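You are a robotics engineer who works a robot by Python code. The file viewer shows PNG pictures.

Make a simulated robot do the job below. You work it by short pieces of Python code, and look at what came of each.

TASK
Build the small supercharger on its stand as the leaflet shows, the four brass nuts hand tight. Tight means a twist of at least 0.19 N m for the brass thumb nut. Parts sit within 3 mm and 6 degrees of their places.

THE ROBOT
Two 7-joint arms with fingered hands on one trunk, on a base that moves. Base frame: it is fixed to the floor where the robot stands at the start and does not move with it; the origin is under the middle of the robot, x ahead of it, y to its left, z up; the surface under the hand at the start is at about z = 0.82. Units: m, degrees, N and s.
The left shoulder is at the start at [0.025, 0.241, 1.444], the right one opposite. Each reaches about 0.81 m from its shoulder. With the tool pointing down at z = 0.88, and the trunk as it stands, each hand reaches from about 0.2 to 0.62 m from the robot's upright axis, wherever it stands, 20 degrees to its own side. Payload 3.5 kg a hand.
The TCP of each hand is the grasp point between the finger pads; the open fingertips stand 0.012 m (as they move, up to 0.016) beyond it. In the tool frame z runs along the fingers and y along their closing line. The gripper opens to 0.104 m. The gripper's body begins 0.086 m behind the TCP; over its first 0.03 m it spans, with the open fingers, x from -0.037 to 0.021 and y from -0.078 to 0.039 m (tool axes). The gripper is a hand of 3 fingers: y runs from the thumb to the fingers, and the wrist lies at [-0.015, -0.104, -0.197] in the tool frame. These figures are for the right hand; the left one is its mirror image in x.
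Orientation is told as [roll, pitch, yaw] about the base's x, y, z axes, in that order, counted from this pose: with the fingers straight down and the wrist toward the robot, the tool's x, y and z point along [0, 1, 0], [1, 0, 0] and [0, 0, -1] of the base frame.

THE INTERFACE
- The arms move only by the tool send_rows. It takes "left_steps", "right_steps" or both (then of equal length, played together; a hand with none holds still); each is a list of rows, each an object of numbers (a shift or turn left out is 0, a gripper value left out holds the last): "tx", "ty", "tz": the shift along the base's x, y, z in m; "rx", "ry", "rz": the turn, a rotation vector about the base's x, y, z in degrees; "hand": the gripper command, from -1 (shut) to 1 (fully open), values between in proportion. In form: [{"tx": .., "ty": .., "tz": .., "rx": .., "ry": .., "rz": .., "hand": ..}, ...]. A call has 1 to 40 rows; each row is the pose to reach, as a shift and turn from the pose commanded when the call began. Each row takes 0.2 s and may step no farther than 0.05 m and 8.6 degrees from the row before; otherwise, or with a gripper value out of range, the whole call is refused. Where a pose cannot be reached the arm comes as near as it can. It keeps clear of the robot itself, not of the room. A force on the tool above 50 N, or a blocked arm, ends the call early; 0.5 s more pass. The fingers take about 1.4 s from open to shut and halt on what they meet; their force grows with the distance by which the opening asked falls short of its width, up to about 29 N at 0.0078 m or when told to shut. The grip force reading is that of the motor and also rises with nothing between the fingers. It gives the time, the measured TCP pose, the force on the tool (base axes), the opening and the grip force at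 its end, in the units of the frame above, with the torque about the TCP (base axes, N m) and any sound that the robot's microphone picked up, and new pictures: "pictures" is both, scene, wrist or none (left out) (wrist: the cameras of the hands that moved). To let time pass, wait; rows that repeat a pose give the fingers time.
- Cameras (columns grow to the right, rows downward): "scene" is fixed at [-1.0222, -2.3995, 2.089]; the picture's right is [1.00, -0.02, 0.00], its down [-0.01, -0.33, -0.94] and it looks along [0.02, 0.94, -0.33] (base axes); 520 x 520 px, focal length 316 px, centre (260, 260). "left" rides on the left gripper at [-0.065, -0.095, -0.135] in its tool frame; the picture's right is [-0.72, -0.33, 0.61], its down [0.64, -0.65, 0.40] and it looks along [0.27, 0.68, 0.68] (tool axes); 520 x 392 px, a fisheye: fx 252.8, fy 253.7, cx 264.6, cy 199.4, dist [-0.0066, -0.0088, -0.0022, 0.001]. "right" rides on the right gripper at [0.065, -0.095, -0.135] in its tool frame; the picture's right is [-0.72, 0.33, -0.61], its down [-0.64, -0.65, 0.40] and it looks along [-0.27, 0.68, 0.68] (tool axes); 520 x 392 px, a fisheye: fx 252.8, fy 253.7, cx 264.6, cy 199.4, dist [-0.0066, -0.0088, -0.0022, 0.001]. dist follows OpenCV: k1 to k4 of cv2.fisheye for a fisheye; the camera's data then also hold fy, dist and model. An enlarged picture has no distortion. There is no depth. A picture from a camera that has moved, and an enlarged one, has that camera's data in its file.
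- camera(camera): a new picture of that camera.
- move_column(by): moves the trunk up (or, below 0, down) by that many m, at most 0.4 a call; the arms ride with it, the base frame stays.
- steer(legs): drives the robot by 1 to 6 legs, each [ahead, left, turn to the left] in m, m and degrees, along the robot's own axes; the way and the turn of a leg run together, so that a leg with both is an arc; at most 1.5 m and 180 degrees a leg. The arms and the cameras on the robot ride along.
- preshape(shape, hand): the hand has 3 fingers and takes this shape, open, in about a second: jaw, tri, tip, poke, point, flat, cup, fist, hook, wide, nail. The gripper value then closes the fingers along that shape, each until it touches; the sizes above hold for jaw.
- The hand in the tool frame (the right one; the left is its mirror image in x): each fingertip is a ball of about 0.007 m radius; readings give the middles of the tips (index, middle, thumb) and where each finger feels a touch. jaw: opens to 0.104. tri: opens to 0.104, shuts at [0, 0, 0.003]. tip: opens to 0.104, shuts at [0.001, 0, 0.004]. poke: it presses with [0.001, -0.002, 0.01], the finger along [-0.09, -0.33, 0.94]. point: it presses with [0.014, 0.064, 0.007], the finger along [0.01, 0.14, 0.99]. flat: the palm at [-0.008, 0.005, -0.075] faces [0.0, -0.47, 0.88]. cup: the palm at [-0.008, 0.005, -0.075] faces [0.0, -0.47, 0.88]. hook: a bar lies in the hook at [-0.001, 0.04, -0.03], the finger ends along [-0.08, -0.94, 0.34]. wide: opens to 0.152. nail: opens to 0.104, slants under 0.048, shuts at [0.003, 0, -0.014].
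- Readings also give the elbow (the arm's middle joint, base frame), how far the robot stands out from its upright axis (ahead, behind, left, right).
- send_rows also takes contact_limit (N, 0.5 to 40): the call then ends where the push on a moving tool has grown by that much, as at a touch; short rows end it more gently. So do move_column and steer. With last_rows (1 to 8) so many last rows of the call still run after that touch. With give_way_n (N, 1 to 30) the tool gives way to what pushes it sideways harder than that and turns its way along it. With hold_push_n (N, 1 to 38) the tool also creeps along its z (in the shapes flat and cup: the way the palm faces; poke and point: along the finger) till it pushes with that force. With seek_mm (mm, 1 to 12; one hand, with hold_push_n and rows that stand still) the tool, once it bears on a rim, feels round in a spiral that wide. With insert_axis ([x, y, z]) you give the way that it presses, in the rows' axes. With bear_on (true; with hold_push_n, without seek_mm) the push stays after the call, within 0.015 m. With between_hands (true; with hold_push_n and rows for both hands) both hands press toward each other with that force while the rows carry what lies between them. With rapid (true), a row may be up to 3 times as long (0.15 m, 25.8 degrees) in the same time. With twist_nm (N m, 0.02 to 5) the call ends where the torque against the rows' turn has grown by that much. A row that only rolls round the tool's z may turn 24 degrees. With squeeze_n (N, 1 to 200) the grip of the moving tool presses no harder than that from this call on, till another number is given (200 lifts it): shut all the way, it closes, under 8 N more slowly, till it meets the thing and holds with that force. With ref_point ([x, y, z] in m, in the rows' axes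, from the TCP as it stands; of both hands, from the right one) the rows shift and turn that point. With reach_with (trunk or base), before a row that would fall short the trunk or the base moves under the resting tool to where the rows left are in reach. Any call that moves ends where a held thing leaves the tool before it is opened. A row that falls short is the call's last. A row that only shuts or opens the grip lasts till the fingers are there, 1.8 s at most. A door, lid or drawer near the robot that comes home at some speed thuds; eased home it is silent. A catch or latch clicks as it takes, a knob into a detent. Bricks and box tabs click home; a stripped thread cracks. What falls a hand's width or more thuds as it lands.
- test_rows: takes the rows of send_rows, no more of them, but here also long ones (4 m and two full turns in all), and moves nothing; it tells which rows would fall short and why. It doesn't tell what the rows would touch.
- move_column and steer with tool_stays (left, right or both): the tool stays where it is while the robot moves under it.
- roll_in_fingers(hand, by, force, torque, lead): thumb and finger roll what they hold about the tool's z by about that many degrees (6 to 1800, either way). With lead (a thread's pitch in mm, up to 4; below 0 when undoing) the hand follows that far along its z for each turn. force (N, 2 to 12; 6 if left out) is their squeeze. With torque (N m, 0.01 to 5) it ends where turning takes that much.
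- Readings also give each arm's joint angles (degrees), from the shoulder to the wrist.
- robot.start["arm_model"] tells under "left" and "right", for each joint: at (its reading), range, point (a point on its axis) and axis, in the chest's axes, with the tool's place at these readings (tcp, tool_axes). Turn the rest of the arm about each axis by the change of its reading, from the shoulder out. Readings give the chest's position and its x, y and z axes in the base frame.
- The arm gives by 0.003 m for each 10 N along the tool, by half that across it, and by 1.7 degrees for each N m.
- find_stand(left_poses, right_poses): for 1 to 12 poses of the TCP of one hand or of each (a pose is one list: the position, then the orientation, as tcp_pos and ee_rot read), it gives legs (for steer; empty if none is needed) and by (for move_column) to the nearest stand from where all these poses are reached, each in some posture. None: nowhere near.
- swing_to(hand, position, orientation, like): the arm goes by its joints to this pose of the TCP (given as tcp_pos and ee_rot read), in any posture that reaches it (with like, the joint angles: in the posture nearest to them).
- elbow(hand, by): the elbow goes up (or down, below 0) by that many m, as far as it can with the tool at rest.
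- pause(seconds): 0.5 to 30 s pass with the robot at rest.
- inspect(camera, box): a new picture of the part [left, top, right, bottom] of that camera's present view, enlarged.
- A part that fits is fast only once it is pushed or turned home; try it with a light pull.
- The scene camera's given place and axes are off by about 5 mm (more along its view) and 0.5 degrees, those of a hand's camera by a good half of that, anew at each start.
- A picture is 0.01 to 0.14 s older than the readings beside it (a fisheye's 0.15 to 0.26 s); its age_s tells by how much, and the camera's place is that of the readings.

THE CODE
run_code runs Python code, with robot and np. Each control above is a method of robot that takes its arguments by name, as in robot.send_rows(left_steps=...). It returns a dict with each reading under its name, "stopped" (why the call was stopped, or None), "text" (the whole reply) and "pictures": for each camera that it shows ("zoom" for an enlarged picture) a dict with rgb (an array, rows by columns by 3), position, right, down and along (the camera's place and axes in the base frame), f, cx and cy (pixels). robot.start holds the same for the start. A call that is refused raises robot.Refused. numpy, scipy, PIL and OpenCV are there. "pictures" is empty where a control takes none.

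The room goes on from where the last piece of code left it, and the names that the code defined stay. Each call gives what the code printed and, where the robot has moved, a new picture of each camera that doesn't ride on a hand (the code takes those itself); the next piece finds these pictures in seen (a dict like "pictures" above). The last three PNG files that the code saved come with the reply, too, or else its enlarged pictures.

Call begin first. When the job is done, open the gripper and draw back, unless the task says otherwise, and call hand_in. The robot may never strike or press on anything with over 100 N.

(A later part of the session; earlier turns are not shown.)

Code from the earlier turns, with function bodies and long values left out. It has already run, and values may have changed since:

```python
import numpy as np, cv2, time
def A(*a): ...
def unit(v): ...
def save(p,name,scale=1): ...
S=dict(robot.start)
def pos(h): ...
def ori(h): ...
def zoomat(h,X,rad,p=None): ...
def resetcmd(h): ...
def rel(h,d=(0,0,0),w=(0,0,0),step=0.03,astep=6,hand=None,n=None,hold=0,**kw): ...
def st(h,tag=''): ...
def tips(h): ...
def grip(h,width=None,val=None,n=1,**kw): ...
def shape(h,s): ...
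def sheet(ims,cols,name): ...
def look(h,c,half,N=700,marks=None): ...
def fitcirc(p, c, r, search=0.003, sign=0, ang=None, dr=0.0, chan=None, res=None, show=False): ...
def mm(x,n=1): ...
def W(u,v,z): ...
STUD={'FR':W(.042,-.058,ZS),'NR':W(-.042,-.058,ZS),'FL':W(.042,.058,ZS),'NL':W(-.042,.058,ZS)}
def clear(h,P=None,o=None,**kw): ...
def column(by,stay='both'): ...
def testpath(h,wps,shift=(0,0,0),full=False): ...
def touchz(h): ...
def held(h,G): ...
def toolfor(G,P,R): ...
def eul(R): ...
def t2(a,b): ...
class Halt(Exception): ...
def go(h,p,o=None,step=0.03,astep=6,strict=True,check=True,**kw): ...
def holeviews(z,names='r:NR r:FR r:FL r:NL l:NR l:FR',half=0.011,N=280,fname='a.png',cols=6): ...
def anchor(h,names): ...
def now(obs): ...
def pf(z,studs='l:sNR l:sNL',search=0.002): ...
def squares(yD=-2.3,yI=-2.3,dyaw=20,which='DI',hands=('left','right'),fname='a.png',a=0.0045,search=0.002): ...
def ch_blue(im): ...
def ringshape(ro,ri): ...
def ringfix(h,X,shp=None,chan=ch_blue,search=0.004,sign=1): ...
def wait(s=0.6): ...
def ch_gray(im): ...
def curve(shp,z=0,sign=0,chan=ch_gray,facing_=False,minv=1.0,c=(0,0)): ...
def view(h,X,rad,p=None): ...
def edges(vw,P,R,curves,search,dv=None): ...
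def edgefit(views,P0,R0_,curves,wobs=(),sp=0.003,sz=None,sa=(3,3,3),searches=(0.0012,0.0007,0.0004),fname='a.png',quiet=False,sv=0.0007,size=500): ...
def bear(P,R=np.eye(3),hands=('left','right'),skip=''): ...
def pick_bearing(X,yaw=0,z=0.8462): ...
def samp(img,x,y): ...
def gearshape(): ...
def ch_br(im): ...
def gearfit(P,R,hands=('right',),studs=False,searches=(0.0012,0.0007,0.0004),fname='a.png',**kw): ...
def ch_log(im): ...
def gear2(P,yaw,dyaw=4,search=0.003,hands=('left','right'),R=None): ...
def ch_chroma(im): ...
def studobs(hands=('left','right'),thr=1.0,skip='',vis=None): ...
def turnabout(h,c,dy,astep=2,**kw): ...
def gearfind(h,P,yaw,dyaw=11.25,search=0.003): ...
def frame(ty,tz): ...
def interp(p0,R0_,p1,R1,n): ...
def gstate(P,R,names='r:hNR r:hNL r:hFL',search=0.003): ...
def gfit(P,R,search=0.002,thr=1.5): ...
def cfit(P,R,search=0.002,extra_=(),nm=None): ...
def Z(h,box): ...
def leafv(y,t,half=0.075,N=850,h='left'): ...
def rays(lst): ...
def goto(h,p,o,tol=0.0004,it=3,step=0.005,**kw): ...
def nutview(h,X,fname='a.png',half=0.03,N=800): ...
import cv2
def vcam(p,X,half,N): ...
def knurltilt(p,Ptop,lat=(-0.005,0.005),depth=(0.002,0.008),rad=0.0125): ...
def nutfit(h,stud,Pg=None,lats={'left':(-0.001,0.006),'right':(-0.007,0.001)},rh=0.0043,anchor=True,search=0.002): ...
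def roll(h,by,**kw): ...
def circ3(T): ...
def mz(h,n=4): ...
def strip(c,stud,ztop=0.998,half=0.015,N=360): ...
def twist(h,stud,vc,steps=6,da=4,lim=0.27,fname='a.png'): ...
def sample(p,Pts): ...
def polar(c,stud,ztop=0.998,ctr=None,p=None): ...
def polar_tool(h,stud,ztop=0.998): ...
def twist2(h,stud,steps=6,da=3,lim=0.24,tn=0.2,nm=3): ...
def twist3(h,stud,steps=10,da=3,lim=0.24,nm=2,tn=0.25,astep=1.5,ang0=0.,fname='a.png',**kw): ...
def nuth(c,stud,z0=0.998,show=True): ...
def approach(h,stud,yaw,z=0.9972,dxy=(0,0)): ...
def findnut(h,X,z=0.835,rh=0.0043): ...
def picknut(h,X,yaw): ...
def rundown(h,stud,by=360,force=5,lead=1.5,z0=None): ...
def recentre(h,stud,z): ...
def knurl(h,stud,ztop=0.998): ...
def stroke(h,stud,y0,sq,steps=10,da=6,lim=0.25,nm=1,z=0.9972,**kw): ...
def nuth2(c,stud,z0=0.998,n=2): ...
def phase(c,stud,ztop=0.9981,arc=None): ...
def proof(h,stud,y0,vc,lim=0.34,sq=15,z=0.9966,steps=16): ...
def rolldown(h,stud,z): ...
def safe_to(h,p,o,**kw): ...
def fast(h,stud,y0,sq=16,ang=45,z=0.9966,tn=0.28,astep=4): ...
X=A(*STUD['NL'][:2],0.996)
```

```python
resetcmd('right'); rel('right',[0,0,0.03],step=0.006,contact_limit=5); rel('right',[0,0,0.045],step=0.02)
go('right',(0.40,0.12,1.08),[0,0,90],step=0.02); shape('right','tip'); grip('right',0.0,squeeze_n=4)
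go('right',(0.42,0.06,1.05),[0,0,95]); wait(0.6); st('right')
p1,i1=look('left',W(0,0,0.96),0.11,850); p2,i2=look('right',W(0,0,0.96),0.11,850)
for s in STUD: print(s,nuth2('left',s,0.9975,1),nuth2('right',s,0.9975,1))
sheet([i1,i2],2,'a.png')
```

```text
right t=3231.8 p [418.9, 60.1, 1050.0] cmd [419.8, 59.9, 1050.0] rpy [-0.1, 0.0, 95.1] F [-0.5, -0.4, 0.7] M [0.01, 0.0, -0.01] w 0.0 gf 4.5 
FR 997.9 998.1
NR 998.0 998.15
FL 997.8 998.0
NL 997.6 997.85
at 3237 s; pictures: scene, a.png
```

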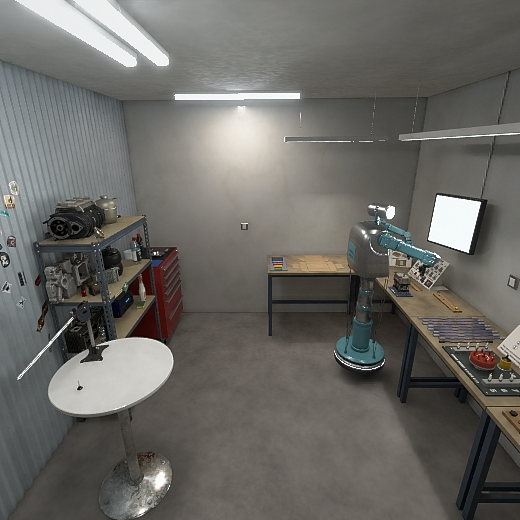

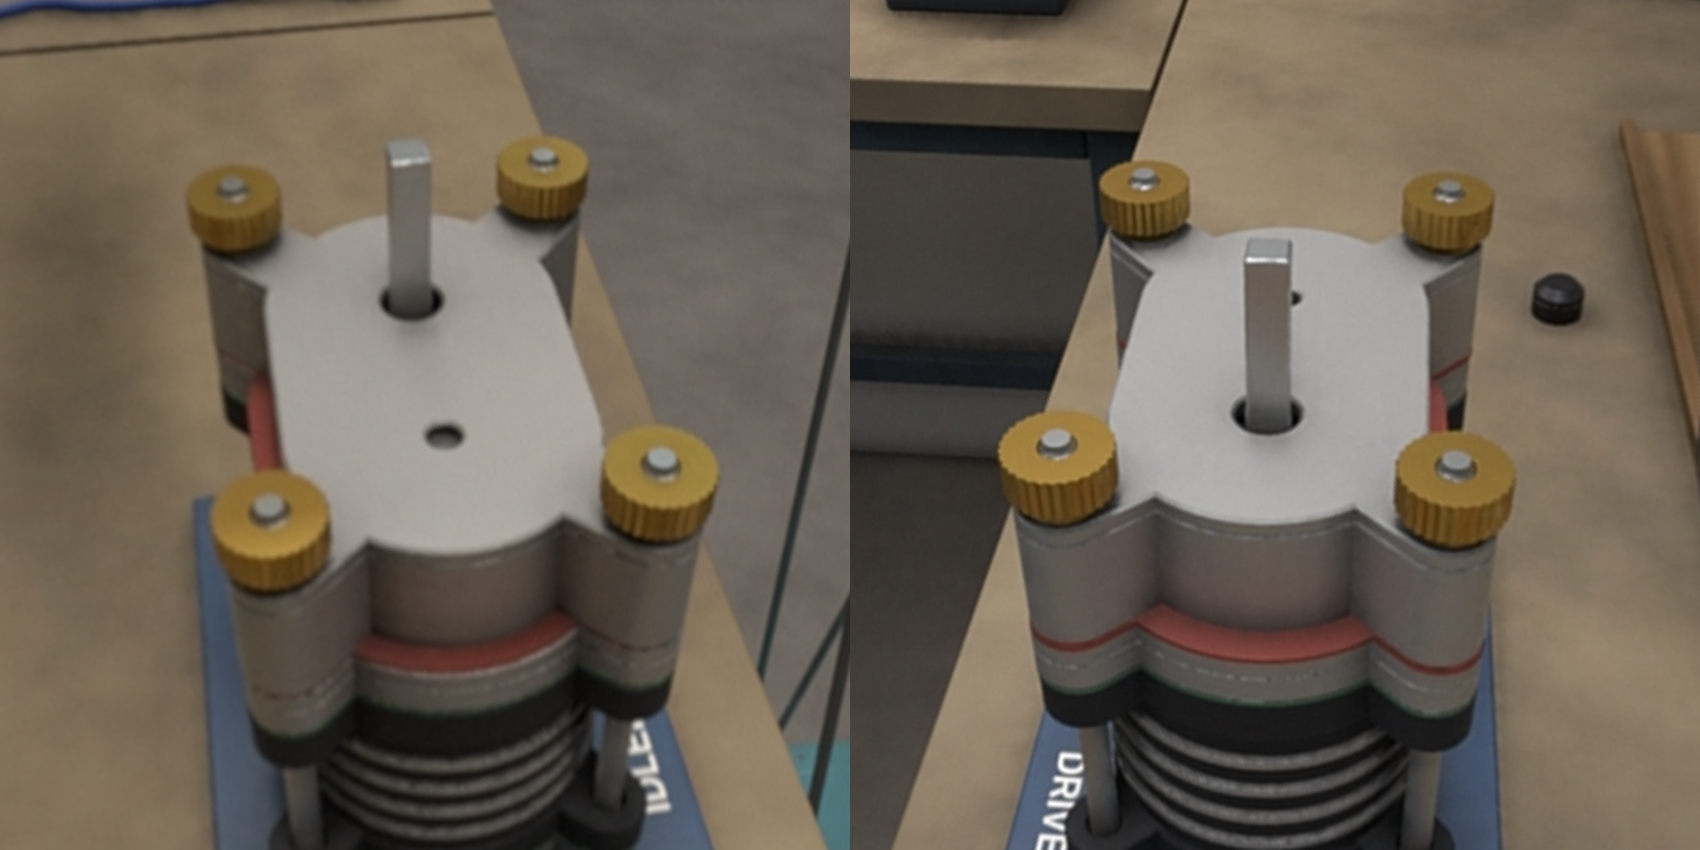

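```python
def proof(h,stud,y0,lim=0.24,sq=13,z=0.9968,steps=14):
    grip(h,0.036,n=3,squeeze_n=sq); wait(0.5)
    safe_to(h,A(*STUD[stud][:2],z+0.0005),[0,0,y0+3],step=0.004,astep=6,contact_limit=5)
    rel(h,[0,0,0],[0,0,-3],astep=1.5); wait(0.5)
    for it in range(3):
        ctr=knurl(h,stud)[2]; e=ctr-pos(h); e[2]=z-pos(h)[2]
        if np.abs(e).max()<0.0009: break
        rel(h,e*0.6,step=0.002,contact_limit=4); wait(0.5)
    k0=knurl(h,stud); h0=nuth2(h,stud,0.9975); print('off',mm(pos(h)-k0[2]))
    grip(h,val=-1,n=4,squeeze_n=sq); wait(0.5)
    ph=knurl(h,stud)[0]; ang=0; best=0; out=[]
    for k in range(steps):
        yb=S[h+'_ee_rot'][2]
        rel(h,[0,0,0],[0,0,-3 if best<0.17 else -2],astep=1.0,twist_nm=0.2); stp=S['stopped']; M0=S[h+'_moment'][2]
        m,f=mz(h,2); kk=knurl(h,stud); dy=S[h+'_ee_rot'][2]-yb
        ang+=(kk[0]-ph-dy/2+5)%10-5+dy/2; ph=kk[0]
        Mn=(2*m[2]+M0)/3+np.cross(pos(h)-kk[2],f)[2]
        T=pos(h)+np.array(S[h+'_fingertips'])@ori(h).T
        print('  yaw %.1f nut %.1f M %.3f'%(S[h+'_ee_rot'][2],ang,Mn),'F',np.round(f,1),'r',np.round(np.linalg.norm((T-kk[2])[:,:2],axis=1)*1000,1),'z',np.round(T[:,2]*1000,1),stp or '')
        if Mn<best-0.07 or np.linalg.norm(f)>6.5 or stp: best=max(best,Mn); print('  slip or stop'); break
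        best=max(best,Mn)
        if Mn>lim:
            m,f=mz(h,4); print('  held %.3f'%(m[2]+np.cross(pos(h)-kk[2],f)[2])); break
    grip(h,0.036,n=3); wait(0.5)
    safe_to(h,A(*STUD[stud][:2],z+0.0005),[0,0,y0],astep=6,contact_limit=5); wait(0.5)
    print(stud,'best %.3f'%best,'phase %.1f -> %.1f'%(k0[0],knurl(h,stud)[0]),'h',h0,'->',nuth2(h,stud,0.9975)); return best
go('left',(0.42,0.34,1.07),[0,0,-20]); shape('left','tri'); grip('left',0.036,squeeze_n=13)
go('left',A(*STUD['FL'][:2],1.014),[0,0,-9],step=0.012)
b=proof('left','FL',-12)
save(look('left',STUD['FL']+A(0,0,-0.003),0.035,500)[1],'a.png')
```

```text
off [0.5, -0.5, -1.9]
  yaw -14.8 nut -0.3 M -0.007 F [-0.4  0.6 -0.1] r [15.8 15.8 17.4] z [991.6 990.9 992.9] 
  yaw -17.7 nut -1.6 M 0.033 F [0.  0.2 0.2] r [15.7 16.  18.1] z [991.3 991.1 992.6] 
  yaw -20.6 nut -2.3 M 0.081 F [-0.6 -0.2 -0.1] r [15.8 16.8 17.9] z [991.4 991.1 992.7] 
  yaw -23.7 nut -5.5 M 0.114 F [-0.4  0.4  0.1] r [16.6 17.5 16.3] z [991.4 992.2 993.2] 
  yaw -26.6 nut -11.2 M 0.125 F [-1.3  2.5 -0.1] r [16.4 16.6 16.6] z [991.4 991.5 993.2] 
  yaw -29.6 nut -13.8 M 0.167 F [-0.8  1.7  0.2] r [16.1 16.2 16.9] z [991.5 991.5 993.4] 
  yaw -32.6 nut -16.7 M 0.179 F [-0.5  3.1  0.2] r [15.4 16.2 16.5] z [992.7 993.4 993.3] 
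  yaw -34.4 nut -17.2 M 0.220 F [-0.4  3.2  0.1] r [14.9 16.9 16.7] z [993.2 992.5 993.8] 
  yaw -36.5 nut -16.0 M 0.202 F [-0.8  1.1  0.2] r [14.8 16.1 17. ] z [993.  992.4 993.7] 
  yaw -38.4 nut -14.5 M 0.228 F [0.3 0.8 0. ] r [16.8 17.1 16.1] z [992.  992.5 993.8] 
  yaw -40.5 nut -16.3 M 0.268 F [ 1.1  2.7 -0.8] r [15.4 17.1 15.7] z [992.5 992.8 993.1] 
  held 0.243
FL best 0.268 phase 1.6 -> 1.2 h 997.8 -> 997.87
at 3298 s; pictures: scene, a.png
```

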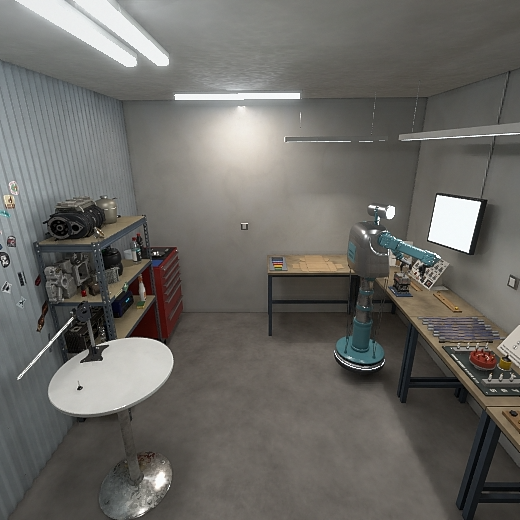

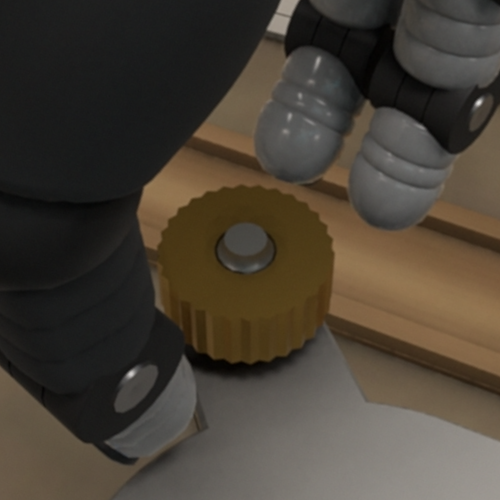

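```python
rel('left',[0,0,0.03],step=0.006,contact_limit=5); rel('left',[0,0,0.045],step=0.02)
go('right',(0.42,0.02,1.05),[0,0,95])
go('left',A(*STUD['NR'][:2],1.07),[0,0,-38],step=0.02); go('left',A(*STUD['NR'][:2],1.014),[0,0,-38],step=0.012)
b=proof('left','NR',-40,lim=0.225,z=0.9966)
save(look('left',STUD['NR']+A(0,0,-0.003),0.035,500)[1],'a.png')
```

```text
off [-0.7, -0.7, -1.4]
  yaw -43.0 nut -0.3 M 0.003 F [-0.7  2.2 -1.7] r [17.3 17.5 16.8] z [991.3 991.5 993. ] 
  yaw -45.9 nut -1.1 M 0.076 F [-0.6  0.8 -0.1] r [17.  17.2 17.2] z [991.5 991.6 993.1] 
  yaw -48.9 nut -1.5 M 0.113 F [-1.1  2.4  0.1] r [16.9 18.2 16.2] z [991.8 992.1 993.5] 
  yaw -51.7 nut -3.9 M 0.106 F [-1.3 -0.5  0.1] r [15.4 16.  16.2] z [992.3 992.4 993. ] 
  yaw -55.0 nut -2.2 M 0.121 F [-3.5 -0.7  0.1] r [16.1 16.  17.1] z [993.  992.7 993.7] 
  yaw -57.9 nut -4.0 M 0.151 F [-4.4  0.4 -0.1] r [17.2 16.1 17. ] z [993.2 992.5 993.7] 
  yaw -60.9 nut -5.9 M 0.179 F [-4.9 -0.1 -0.4] r [16.9 16.9 16.4] z [993.2 992.6 993.6] 
  yaw -62.8 nut -3.0 M 0.199 F [-4.5  0.4 -0.2] r [16.9 16.  17.1] z [993.4 992.7 994.2] 
  yaw -64.6 nut -4.7 M 0.200 F [-4.2  0.   0.1] r [17.3 15.7 17.2] z [993.4 992.7 994.2] 
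  yaw -66.9 nut -7.4 M 0.211 F [-5.1  0.6  0.2] r [17.4 15.8 17.2] z [993.6 992.8 994.2] 
  yaw -68.7 nut -10.5 M 0.182 F [-4.6  0.1 -0.1] r [17.8 15.7 17.3] z [992.4 992.5 994. ] 
  yaw -70.7 nut -14.2 M 0.207 F [-6.3  1.1  0. ] r [17.9 14.2 17.7] z [992.3 993.  993.9] 
  yaw -72.7 nut -15.8 M 0.206 F [-4.8 -0.9 -0. ] r [17.1 15.  17.3] z [992.3 992.8 993.5] 
  yaw -74.8 nut -17.8 M 0.219 F [-5.3  1.4  0.2] r [17.6 15.2 17.3] z [992.2 992.8 993.7] 
NR best 0.219 phase 3.8 -> 3.8 h 998.05 -> 998.1
at 3364 s; pictures: scene, a.png
```

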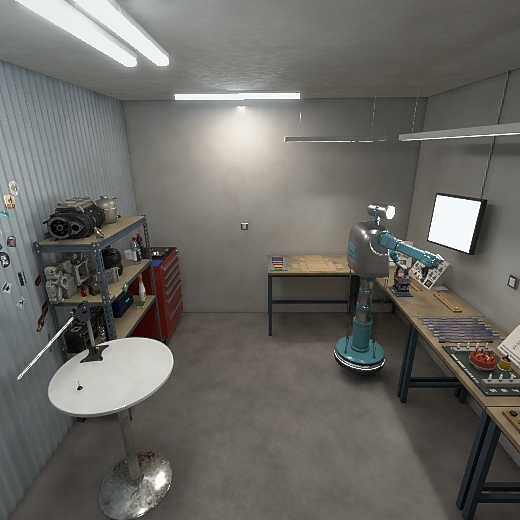

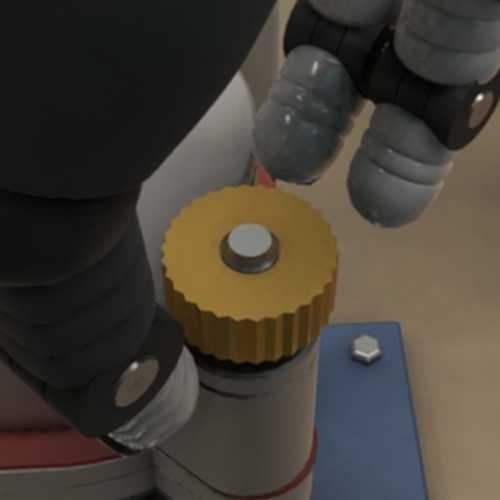

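```python
pr0=phase('right','NR')
b=proof('left','NR',-48,lim=0.245,sq=16,z=0.9970,steps=13)
print(pr0,phase('right','NR'))
save(look('left',STUD['NR']+A(0,0,-0.003),0.035,500)[1],'a.png')
```

```text
off [-0.6, -0.2, -0.4]
  yaw -51.2 nut -0.9 M 0.059 F [-1.8  0.3  0.2] r [16.7 16.  16.7] z [993.6 993.6 994.5] 
  yaw -53.9 nut -0.9 M 0.094 F [-0.8 -0.4 -0. ] r [16.1 14.5 18.1] z [993.4 993.4 994.2] 
  yaw -56.8 nut -1.5 M 0.173 F [-2.2 -0.5  0.1] r [16.7 16.1 17.4] z [993.9 994.  994.6] 
  yaw -58.5 nut -2.0 M 0.190 F [-1.5 -0.4 -0. ] r [17.1 15.8 17.5] z [993.9 994.4 995. ] 
  yaw -60.5 nut -3.0 M 0.202 F [-2.7  0.3 -0.4] r [16.9 15.5 17.9] z [993.5 994.1 994.7] 
  yaw -62.5 nut -4.2 M 0.271 F [-3.3  0.2 -0.2] r [17.1 14.9 17.6] z [993.7 994.8 994.8] 
  held 0.275
NR best 0.271 phase 2.6 -> 2.7 h 998.05 -> 998.07
(np.float64(3.35), np.float64(0.1)) (np.float64(-0.84), np.float64(0.3))
at 3404 s; pictures: scene, a.png
```

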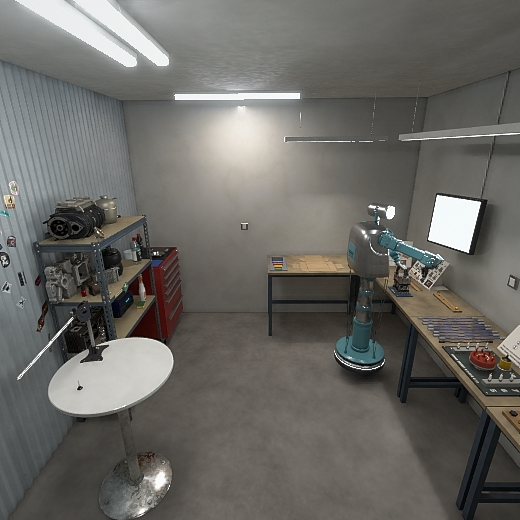

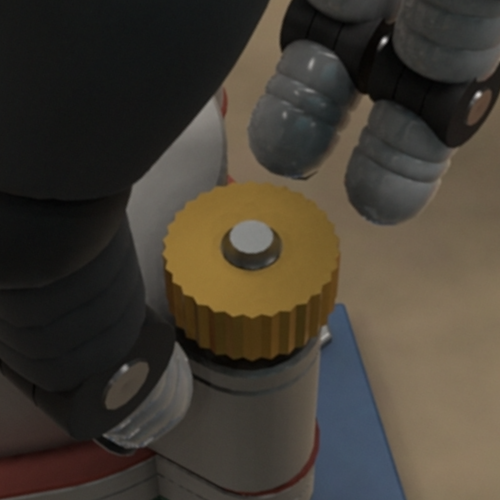

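```python
rel('left',[0,0,0.03],step=0.006,contact_limit=5); rel('left',[0,0,0.045],step=0.02)
go('left',A(*STUD['NL'][:2],1.07),[0,0,20],step=0.02); go('left',A(*STUD['NL'][:2],1.014),[0,0,58],step=0.012)
b=proof('left','NL',58,lim=0.235,sq=15,z=0.9970,steps=13)
save(look('left',STUD['NL']+A(0,0,-0.003),0.035,500)[1],'a.png')
```

```text
off [1.1, 1.0, -2.0]
  yaw 55.1 nut -0.8 M 0.053 F [ 2.3 -1.3  0. ] r [16.4 16.6 16.6] z [991.9 991.5 992.6] 
  yaw 52.3 nut -1.0 M 0.114 F [ 2.7 -1.   0. ] r [17.  16.5 16.8] z [992.2 991.8 992.9] 
  yaw 49.0 nut -1.7 M 0.042 F [0.4 3.  0.1] r [16.3 16.7 17.3] z [992.5 993.7 994.6] 
  slip or stop
NL best 0.114 phase 3.7 -> 3.7 h 997.65 -> 997.7
at 3443 s; pictures: scene, a.png
```

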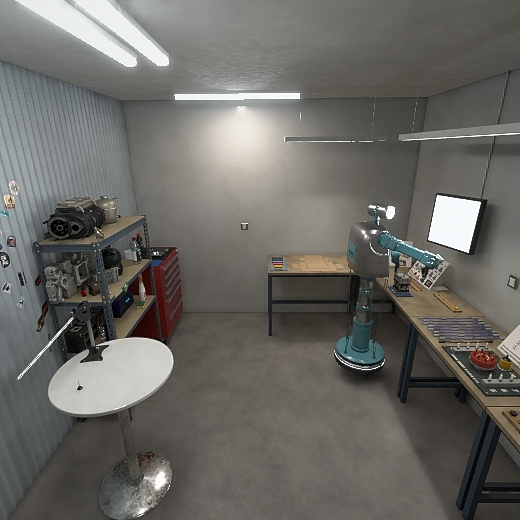

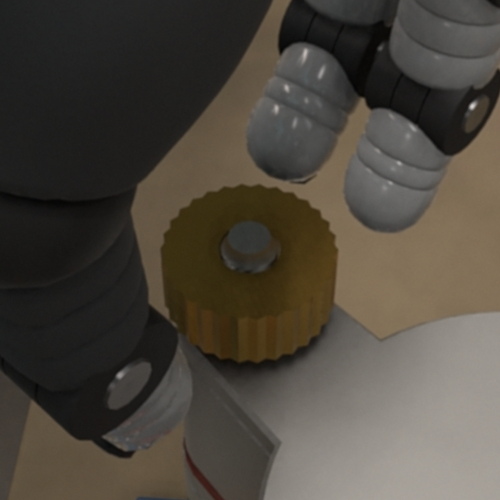

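```python
b=proof('left','NL',47,lim=0.235,sq=15,z=0.9972,steps=12)
save(look('left',STUD['NL']+A(0,0,-0.003),0.035,500)[1],'a.png')
```

```text
off [-0.1, -1.5, -1.4]
  yaw 44.2 nut -0.3 M 0.017 F [-0.2  0.9 -0. ] r [17.7 17.  17.2] z [992.4 993.1 993.8] 
  yaw 40.8 nut -1.0 M 0.007 F [-0.   0.4 -0.1] r [17.6 16.1 17. ] z [992.3 992.7 994. ] 
  yaw 37.9 nut -1.4 M 0.038 F [-0.6  1.7  0.1] r [16.9 15.9 17.9] z [992.6 991.9 993.2] 
  yaw 35.0 nut -2.0 M 0.106 F [-0.6  0.6  0.2] r [15.4 16.4 17.4] z [992.9 991.9 993.2] 
  yaw 31.9 nut -2.5 M 0.129 F [-0.5  0.5  0.1] r [16.8 16.3 17.4] z [992.  991.8 993.1] 
  yaw 29.1 nut -3.1 M 0.193 F [-2.5  1.2  0.2] r [15.4 15.3 17.6] z [991.4 992.8 992.9] 
  yaw 27.2 nut -3.4 M 0.247 F [-3.1  2.8  0.2] r [15.8 16.2 16.3] z [991.4 992.6 992.2] 
  held 0.233
NL best 0.247 phase 1.6 -> 1.3 h 997.62 -> 997.62
at 3487 s; pictures: scene, a.png
```

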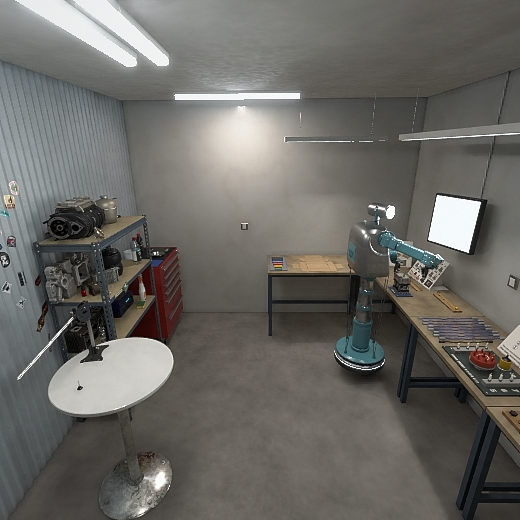

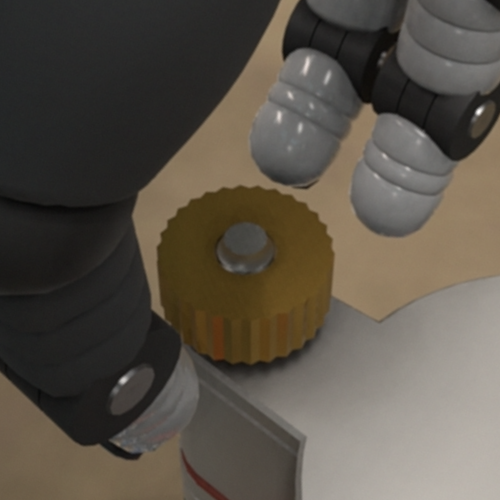

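```python
rel('left',[0,0,0.03],step=0.006,contact_limit=5); rel('left',[0,0,0.045],step=0.02)
go('left',(0.40,0.40,1.09),[0,0,-20]); shape('left','tip'); grip('left',0.0,squeeze_n=4)
go('left',(0.47,0.40,1.09),[0,8,-75])
go('right',(0.48,-0.05,1.05),[0,0,30]); shape('right','tri'); grip('right',0.04,squeeze_n=5)
column(-0.14)
print(testpath('right',[((0.62,-0.14,0.93),[0,0,0]),((0.64,-0.145,0.845),[0,0,0])]))
go('right',(0.61,-0.14,0.93),[0,0,0]); wait(0.6); st('right')
p1,i1=look('right',A(0.64,-0.145,0.845),0.035,800); p2,i2=look('left',A(0.64,-0.145,0.845),0.035,800)
sheet([i1,i2],2,'a.png')
```

```text
> stops so far: 1, the hardest at 61 N
chest [0.0291, 0.1675, 1.267]
every row is in reach
 right t=3514.3 p [611.0, -138.5, 930.6] cmd [610.5, -139.4, 930.0] rpy [-0.2, -0.1, 0.3] F [0.7, -0.5, 0.3] M [0.03, 0.0, 0.0] w 0.0389 gf 0.1
at 3515 s; pictures: scene, a.png
```

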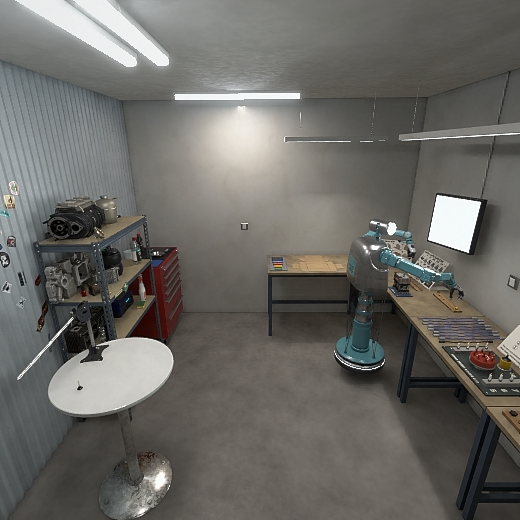

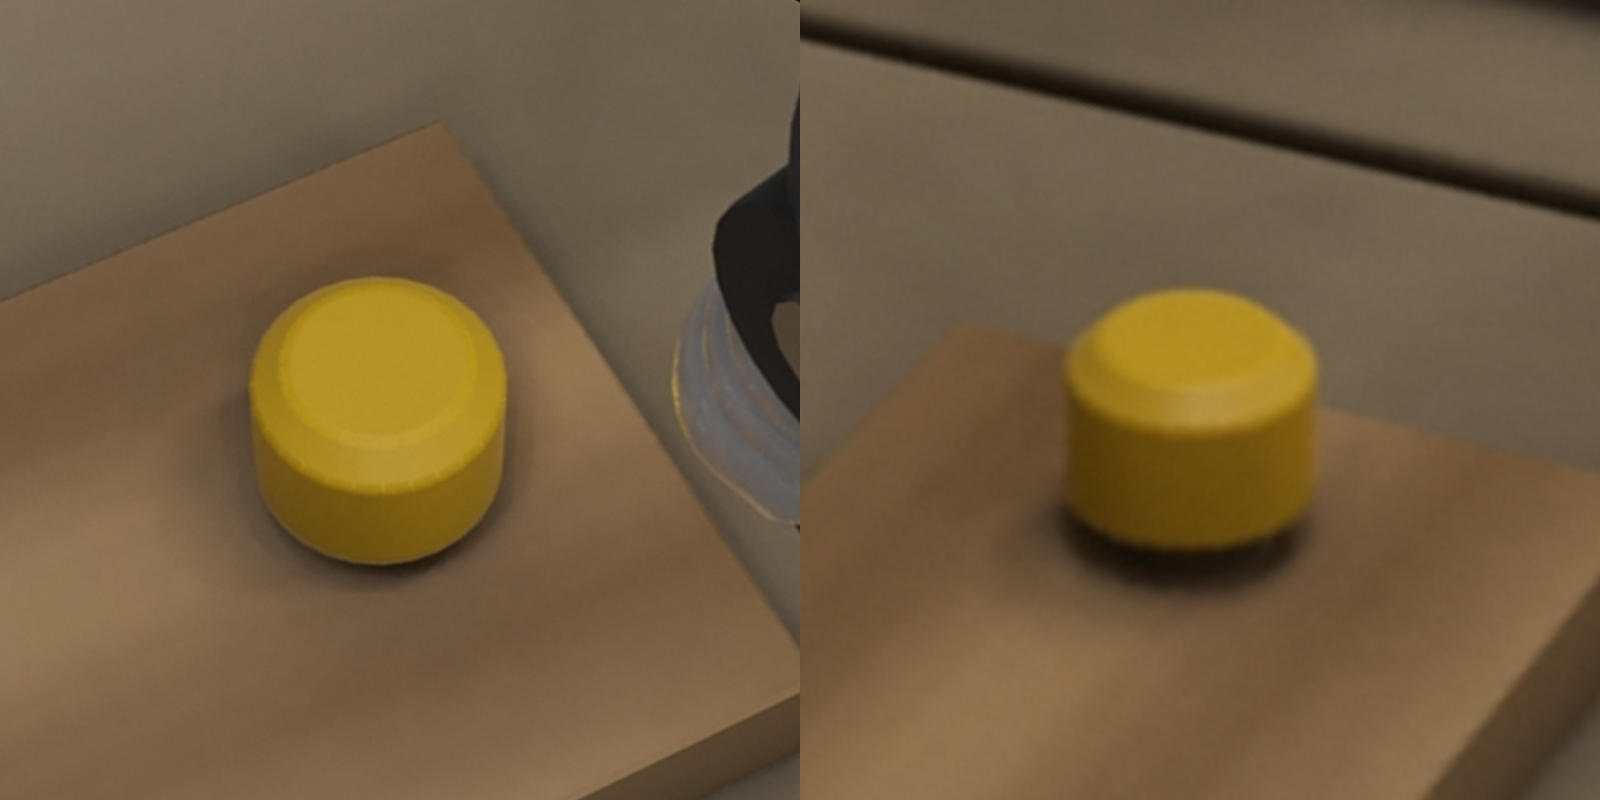

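```python
from scipy.optimize import least_squares
from scipy.spatial import ConvexHull
def pj(p,Pts):
    V=np.atleast_2d(Pts)-np.array(p['position']); z=V@np.array(p['along'])
    return np.stack([p['f']*(V@np.array(p['right']))/z+p['cx']-0.5,p['f']*(V@np.array(p['down']))/z+p['cy']-0.5],-1)
def m_yellow(im):
    f=cv2.GaussianBlur(im.astype(np.float32),(0,0),1.0); return (f[...,1]-f[...,2])/(f.sum(-1)+1)-0.20
def contour(p,X,maskf):
    m=(maskf(p['rgb'])>0).astype(np.uint8); cs,_=cv2.findContours(m,cv2.RETR_EXTERNAL,cv2.CHAIN_APPROX_NONE)
    c=max(cs,key=cv2.contourArea)[:,0,:].astype(float); return c[::3]
def hullpts(P,ax,prof):
    ax=unit(ax); e1=unit(np.cross(ax,[0,1,0.])); e2=np.cross(ax,e1); th=np.radians(np.arange(0,360,4))
    return np.concatenate([P+ax*z+r*(np.cos(th)[:,None]*e1+np.sin(th)[:,None]*e2) for r,z in prof])
def revfit(views,P0,prof,free_prof=None,tilt=True,name='a.png',ss=0.15,sa=6,shifts=None):
    # views: list of (pic, contour)
    def unpack(x):
        pr=free_prof(x[5:]) if free_prof else prof
        return P0+x[:3]*0.001,A(np.radians(x[3]),np.radians(x[4]),1),pr
    def res(x):
        P,ax,pr=unpack(x); Pts=hullpts(P,ax,pr); out=[]
        for i,(p,c) in enumerate(views):
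            sh=0 if shifts is None else shifts[i]
            uv=pj(p,Pts-sh); E=ConvexHull(uv).equations; sc=np.linalg.norm(P-np.array(p['position']))/p['f']*1000
            out.append(((c@E[:,:2].T+E[:,2]).max(1)+0.5)*sc)
        return np.concatenate(out+[x[3:5]/(sa if tilt else 0.01)*ss,x[5:]*0.02])
    n=5+(len(prof) if free_prof else 0); x=np.zeros(n)
    for s_ in (1.0,0.4,ss): x=least_squares(res,x,loss='cauchy',f_scale=s_,x_scale=1.0,diff_step=None).x
    P,ax,pr=unpack(x); ims=[]
    for i,(p,c) in enumerate(views):
        im=p['rgb'].copy(); uv=pj(p,hullpts(P,ax,pr)-(0 if shifts is None else shifts[i]))
        for q in c: im[int(q[1]),int(q[0])]=(0,255,255)
        for q in uv[::2]: cv2.circle(im,(int(round(q[0])),int(round(q[1]))),1,(255,0,255),-1)
        ims.append(im)
    sheet(ims,len(ims),name); r=res(x)
    print('top',mm(P),'tilt',np.round(x[3:5],1),'median res %.2f'%np.median(np.abs(r)),[(round(a*1000,1),round(b*1000,1)) for a,b in pr] if free_prof else '')
    return P,unit(ax),pr
X=A(0.64,-0.146,0.846)
vs=[]
for c in ('right','left'):
    p=zoomat(c,X,0.022); vs.append((p,contour(p,X,m_yellow)))
PLUG=[(0.008,0),(0.011,-0.003),(0.011,-0.0155)]
fp=lambda d:[(0.008+d[0]*0.001,0),(0.011+d[1]*0.001,-0.003),(0.011+d[1]*0.001,-0.0155+d[2]*0.001)]
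Pp,ax,PLUG=revfit(vs,A(0.64,-0.146,0.853),PLUG,free_prof=fp,tilt=False)
```

```text
top [640.3, -143.1, 852.2] tilt [-0.  0.] median res 0.06 [(np.float64(7.7), 0), (np.float64(10.9), -3.0), (np.float64(10.9), np.float64(-15.4))]
at 3518 s; pictures: a.png
```

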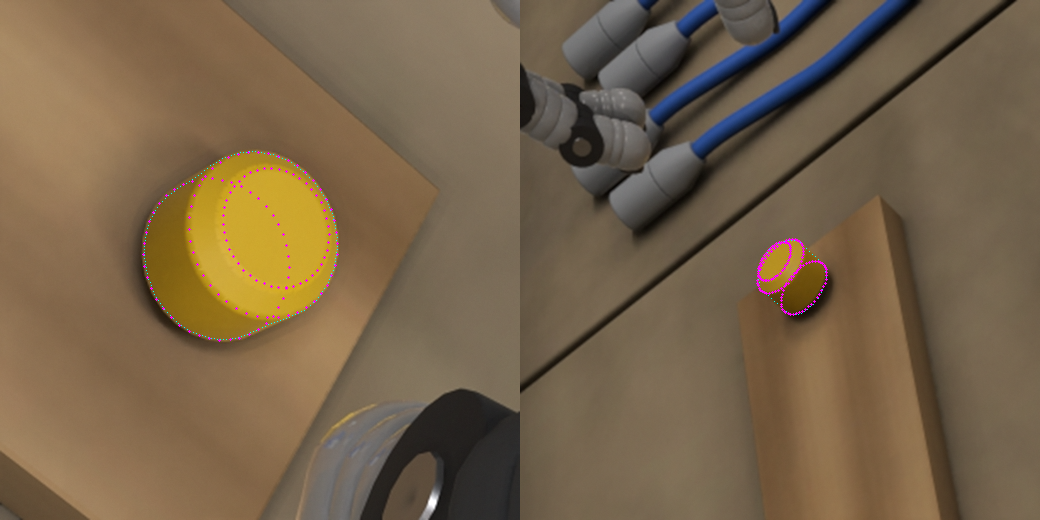

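```python
grip('right',0.034,squeeze_n=3)
go('right',(Pp[0],Pp[1],0.872),[0,0,0],step=0.012); wait(0.6)
p=zoomat('right',Pp,0.022); r=fitcirc(p,Pp,0.0077,search=0.003); print(mm(r[0]),r[2],mm(pos('right')))
vs=[]
for c in ('right','left'):
    p=zoomat(c,Pp-A(0,0,0.007),0.022); vs.append((p,contour(p,X,m_yellow)))
Pp,ax,_=revfit(vs,Pp,PLUG,tilt=False)
go('right',(Pp[0]-0.0005,Pp[1],0.856),[0,0,0],step=0.004,contact_limit=3)
goto('right',(Pp[0]-0.0005,Pp[1],0.8468),[0,0,0],it=1,tol=0.0009,contact_limit=3)
grip('right',0.012,n=5,squeeze_n=3); wait(0.6); st('right'); tips('right'); print(touchz('right'))
sheet([look(c,Pp-A(0,0,0.007),0.035,700)[1] for c in ('right','left')],2,'b.png')
```

```text
[638.8, -145.3, 852.2] 1.0151816160521636 [638.8, -143.9, 874.4]
top [640.4, -143.4, 851.8] tilt [0. 0.] median res 0.07 
 right t=3528.4 p [640.4, -143.2, 846.6] cmd [640.0, -143.3, 846.7] rpy [-0.1, 0.0, 0.0] F [-0.3, -0.7, 0.5] M [-0.02, 0.0, 0.0] w 0.0332 gf 0.0 
 right t=3531.1 p [639.8, -144.7, 846.1] cmd [640.0, -143.3, 846.7] rpy [-0.1, 0.0, 0.0] F [-1.5, 0.2, 2.1] M [0.0, 0.01, 0.0] w 0.0211 gf 2.7 
   tips [[9.2, 16.9, 3.6], [-9.1, 16.0, 3.0], [0.0, -16.9, 2.6]]
[[ 0.0062  0.0113  0.0037]
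 [ 0.001  -0.0099  0.0029]]
at 3532 s; pictures: scene, a.png, b.png
```

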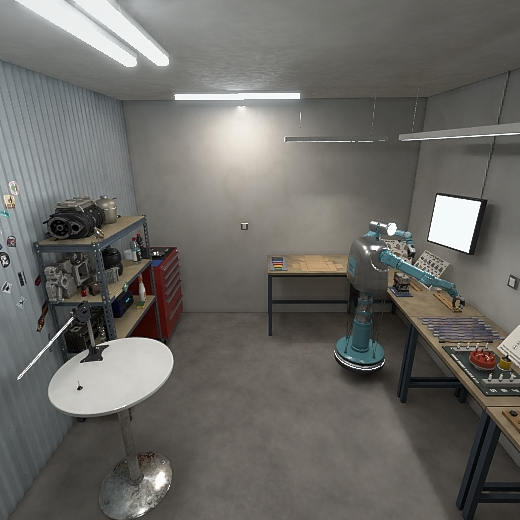

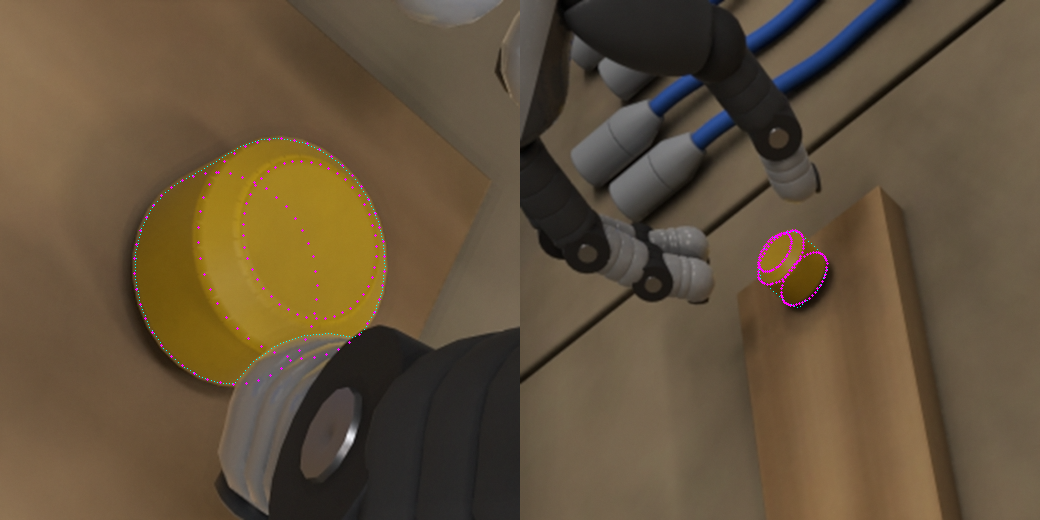

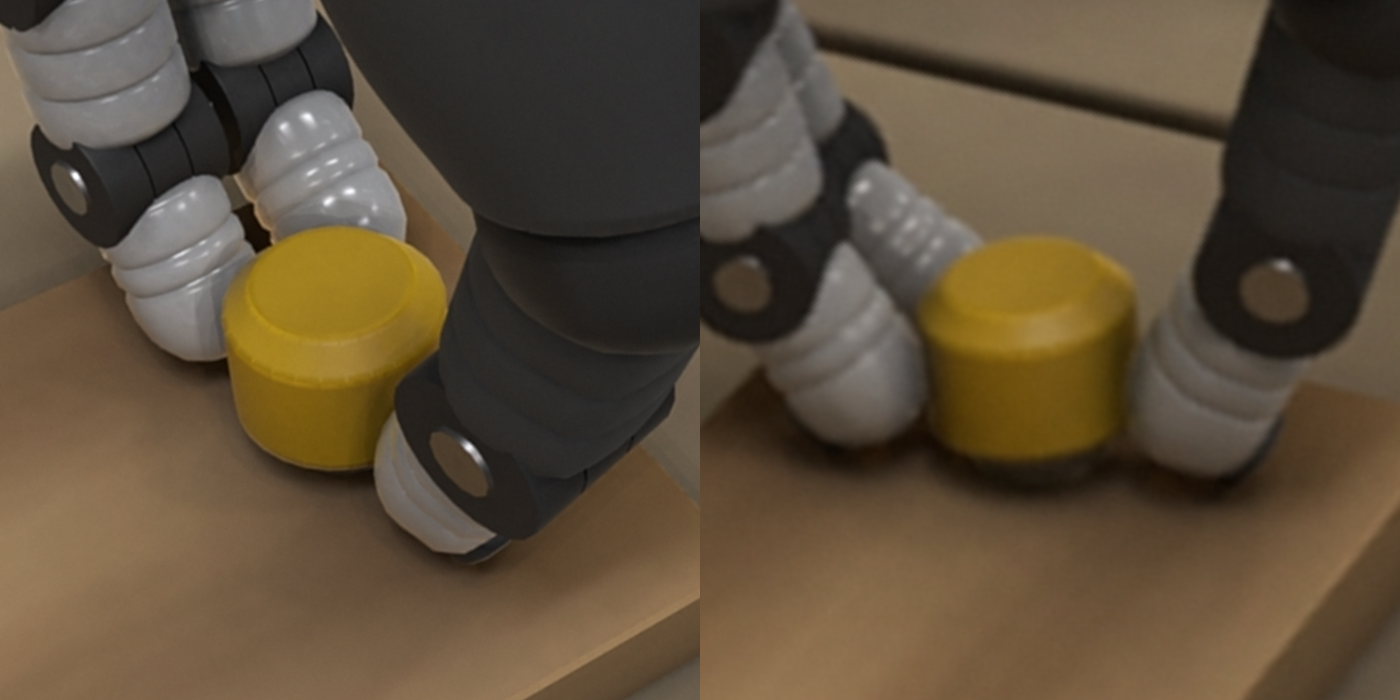

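```python
rel('right',[0,0,0.0015],step=0.001); grip('right',0.012,n=4,squeeze_n=4); wait(0.8); st('right'); tips('right'); print(S['right_touch'],S['right_mean force'])
vs=[]
for c in ('right','left'):
    p=zoomat(c,Pp-A(0,0,0.007),0.022); vs.append((p,contour(p,X,m_yellow)))
P,ax,_=revfit(vs,Pp,PLUG)
sheet([look(c,Pp-A(0,0,0.007),0.035,700)[1] for c in ('right','left')],2,'b.png')
```

```text
right t=3536.8 p [638.5, -144.5, 847.8] cmd [640.0, -143.3, 848.2] rpy [-0.1, 0.0, 0.0] F [-0.7, 0.0, 0.0] M [0.03, 0.01, 0.01] w 0.0177 gf 3.5 
   tips [[7.6, 16.0, 3.7], [-8.5, 15.1, 2.5], [-0.2, -16.2, 2.7]]
[[0.0065, 0.0103, 0.0028], [-0.0056, 0.0106, 0.0018], [0.0015, -0.0105, 0.0034]] [-1.2, -0.27, 0.41]
top [643.6, -143.2, 853.4] tilt [ 8.3 -4.1] median res 0.15
at 3539 s; pictures: scene, a.png, b.png
```

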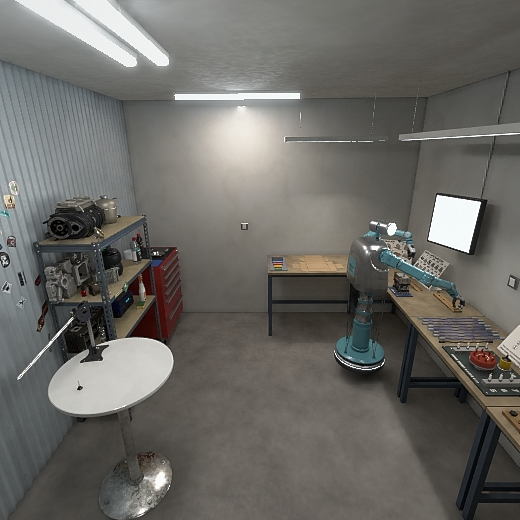

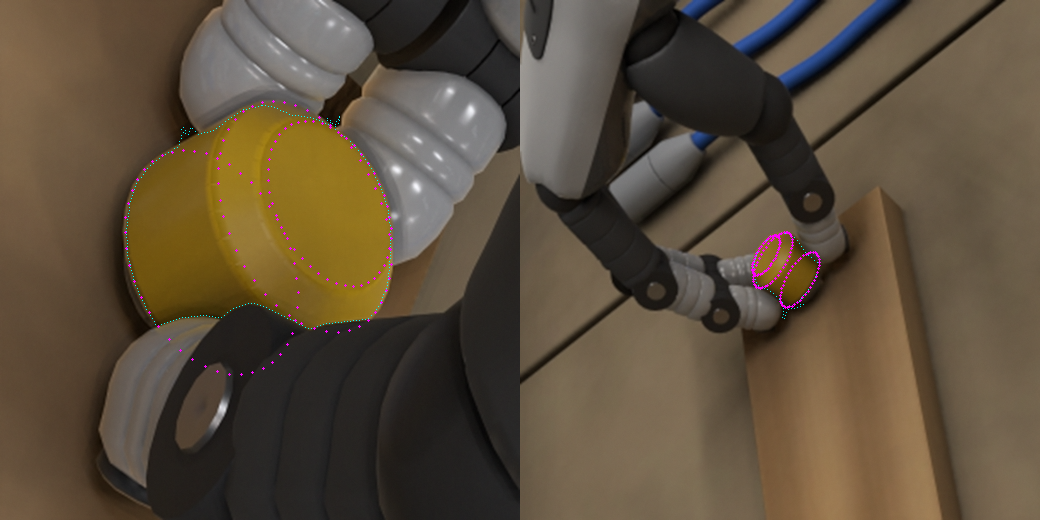

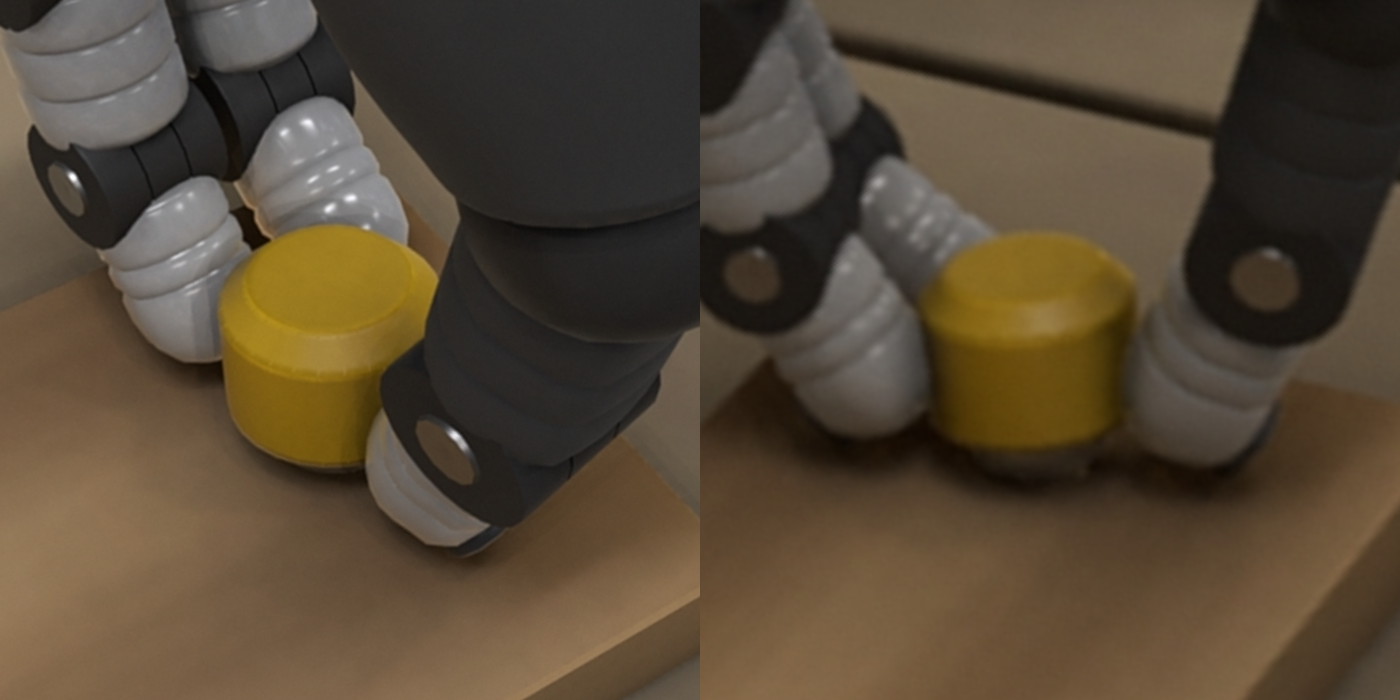

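```python
rel('right',[0.001,0,0.010],step=0.002,contact_limit=3); st('right')
if not S['stopped']: rel('right',[0,0,0.015],step=0.005); 
wait(0.6); st('right'); print(S['right_touch'])
Pg=pos('right')+A(0.003,0,0.006); vs=[]
for c in ('right','left'):
    p=zoomat(c,Pg-A(0,0,0.007),0.022); vs.append((p,contour(p,X,m_yellow)))
P,ax,_=revfit(vs,Pg,PLUG,sa=15)
sheet([look(c,Pg-A(0,0,0.012),0.035,700)[1] for c in ('right','left')],2,'b.png')
```

```text
right t=3543.1 p [641.2, -142.2, 858.4] cmd [641.1, -143.1, 858.3] rpy [-0.1, 0.0, 0.0] F [0.5, -0.1, -0.4] M [-0.02, 0.01, -0.01] w 0.0172 gf 3.9 
 right t=3544.7 p [640.1, -144.6, 872.9] cmd [640.9, -143.3, 873.2] rpy [-0.1, 0.0, -0.1] F [0.3, -0.3, -0.3] M [-0.03, -0.01, 0.05] w 0.0172 gf 3.9 
[[0.0061, 0.0118, 0.0024], [-0.0043, 0.0104, 0.0032], [0.0006, -0.0086, 0.0043]]
top [645.4, -143.4, 878.5] tilt [10.5 -5.4] median res 0.15
at 3547 s; pictures: scene, a.png, b.png
```

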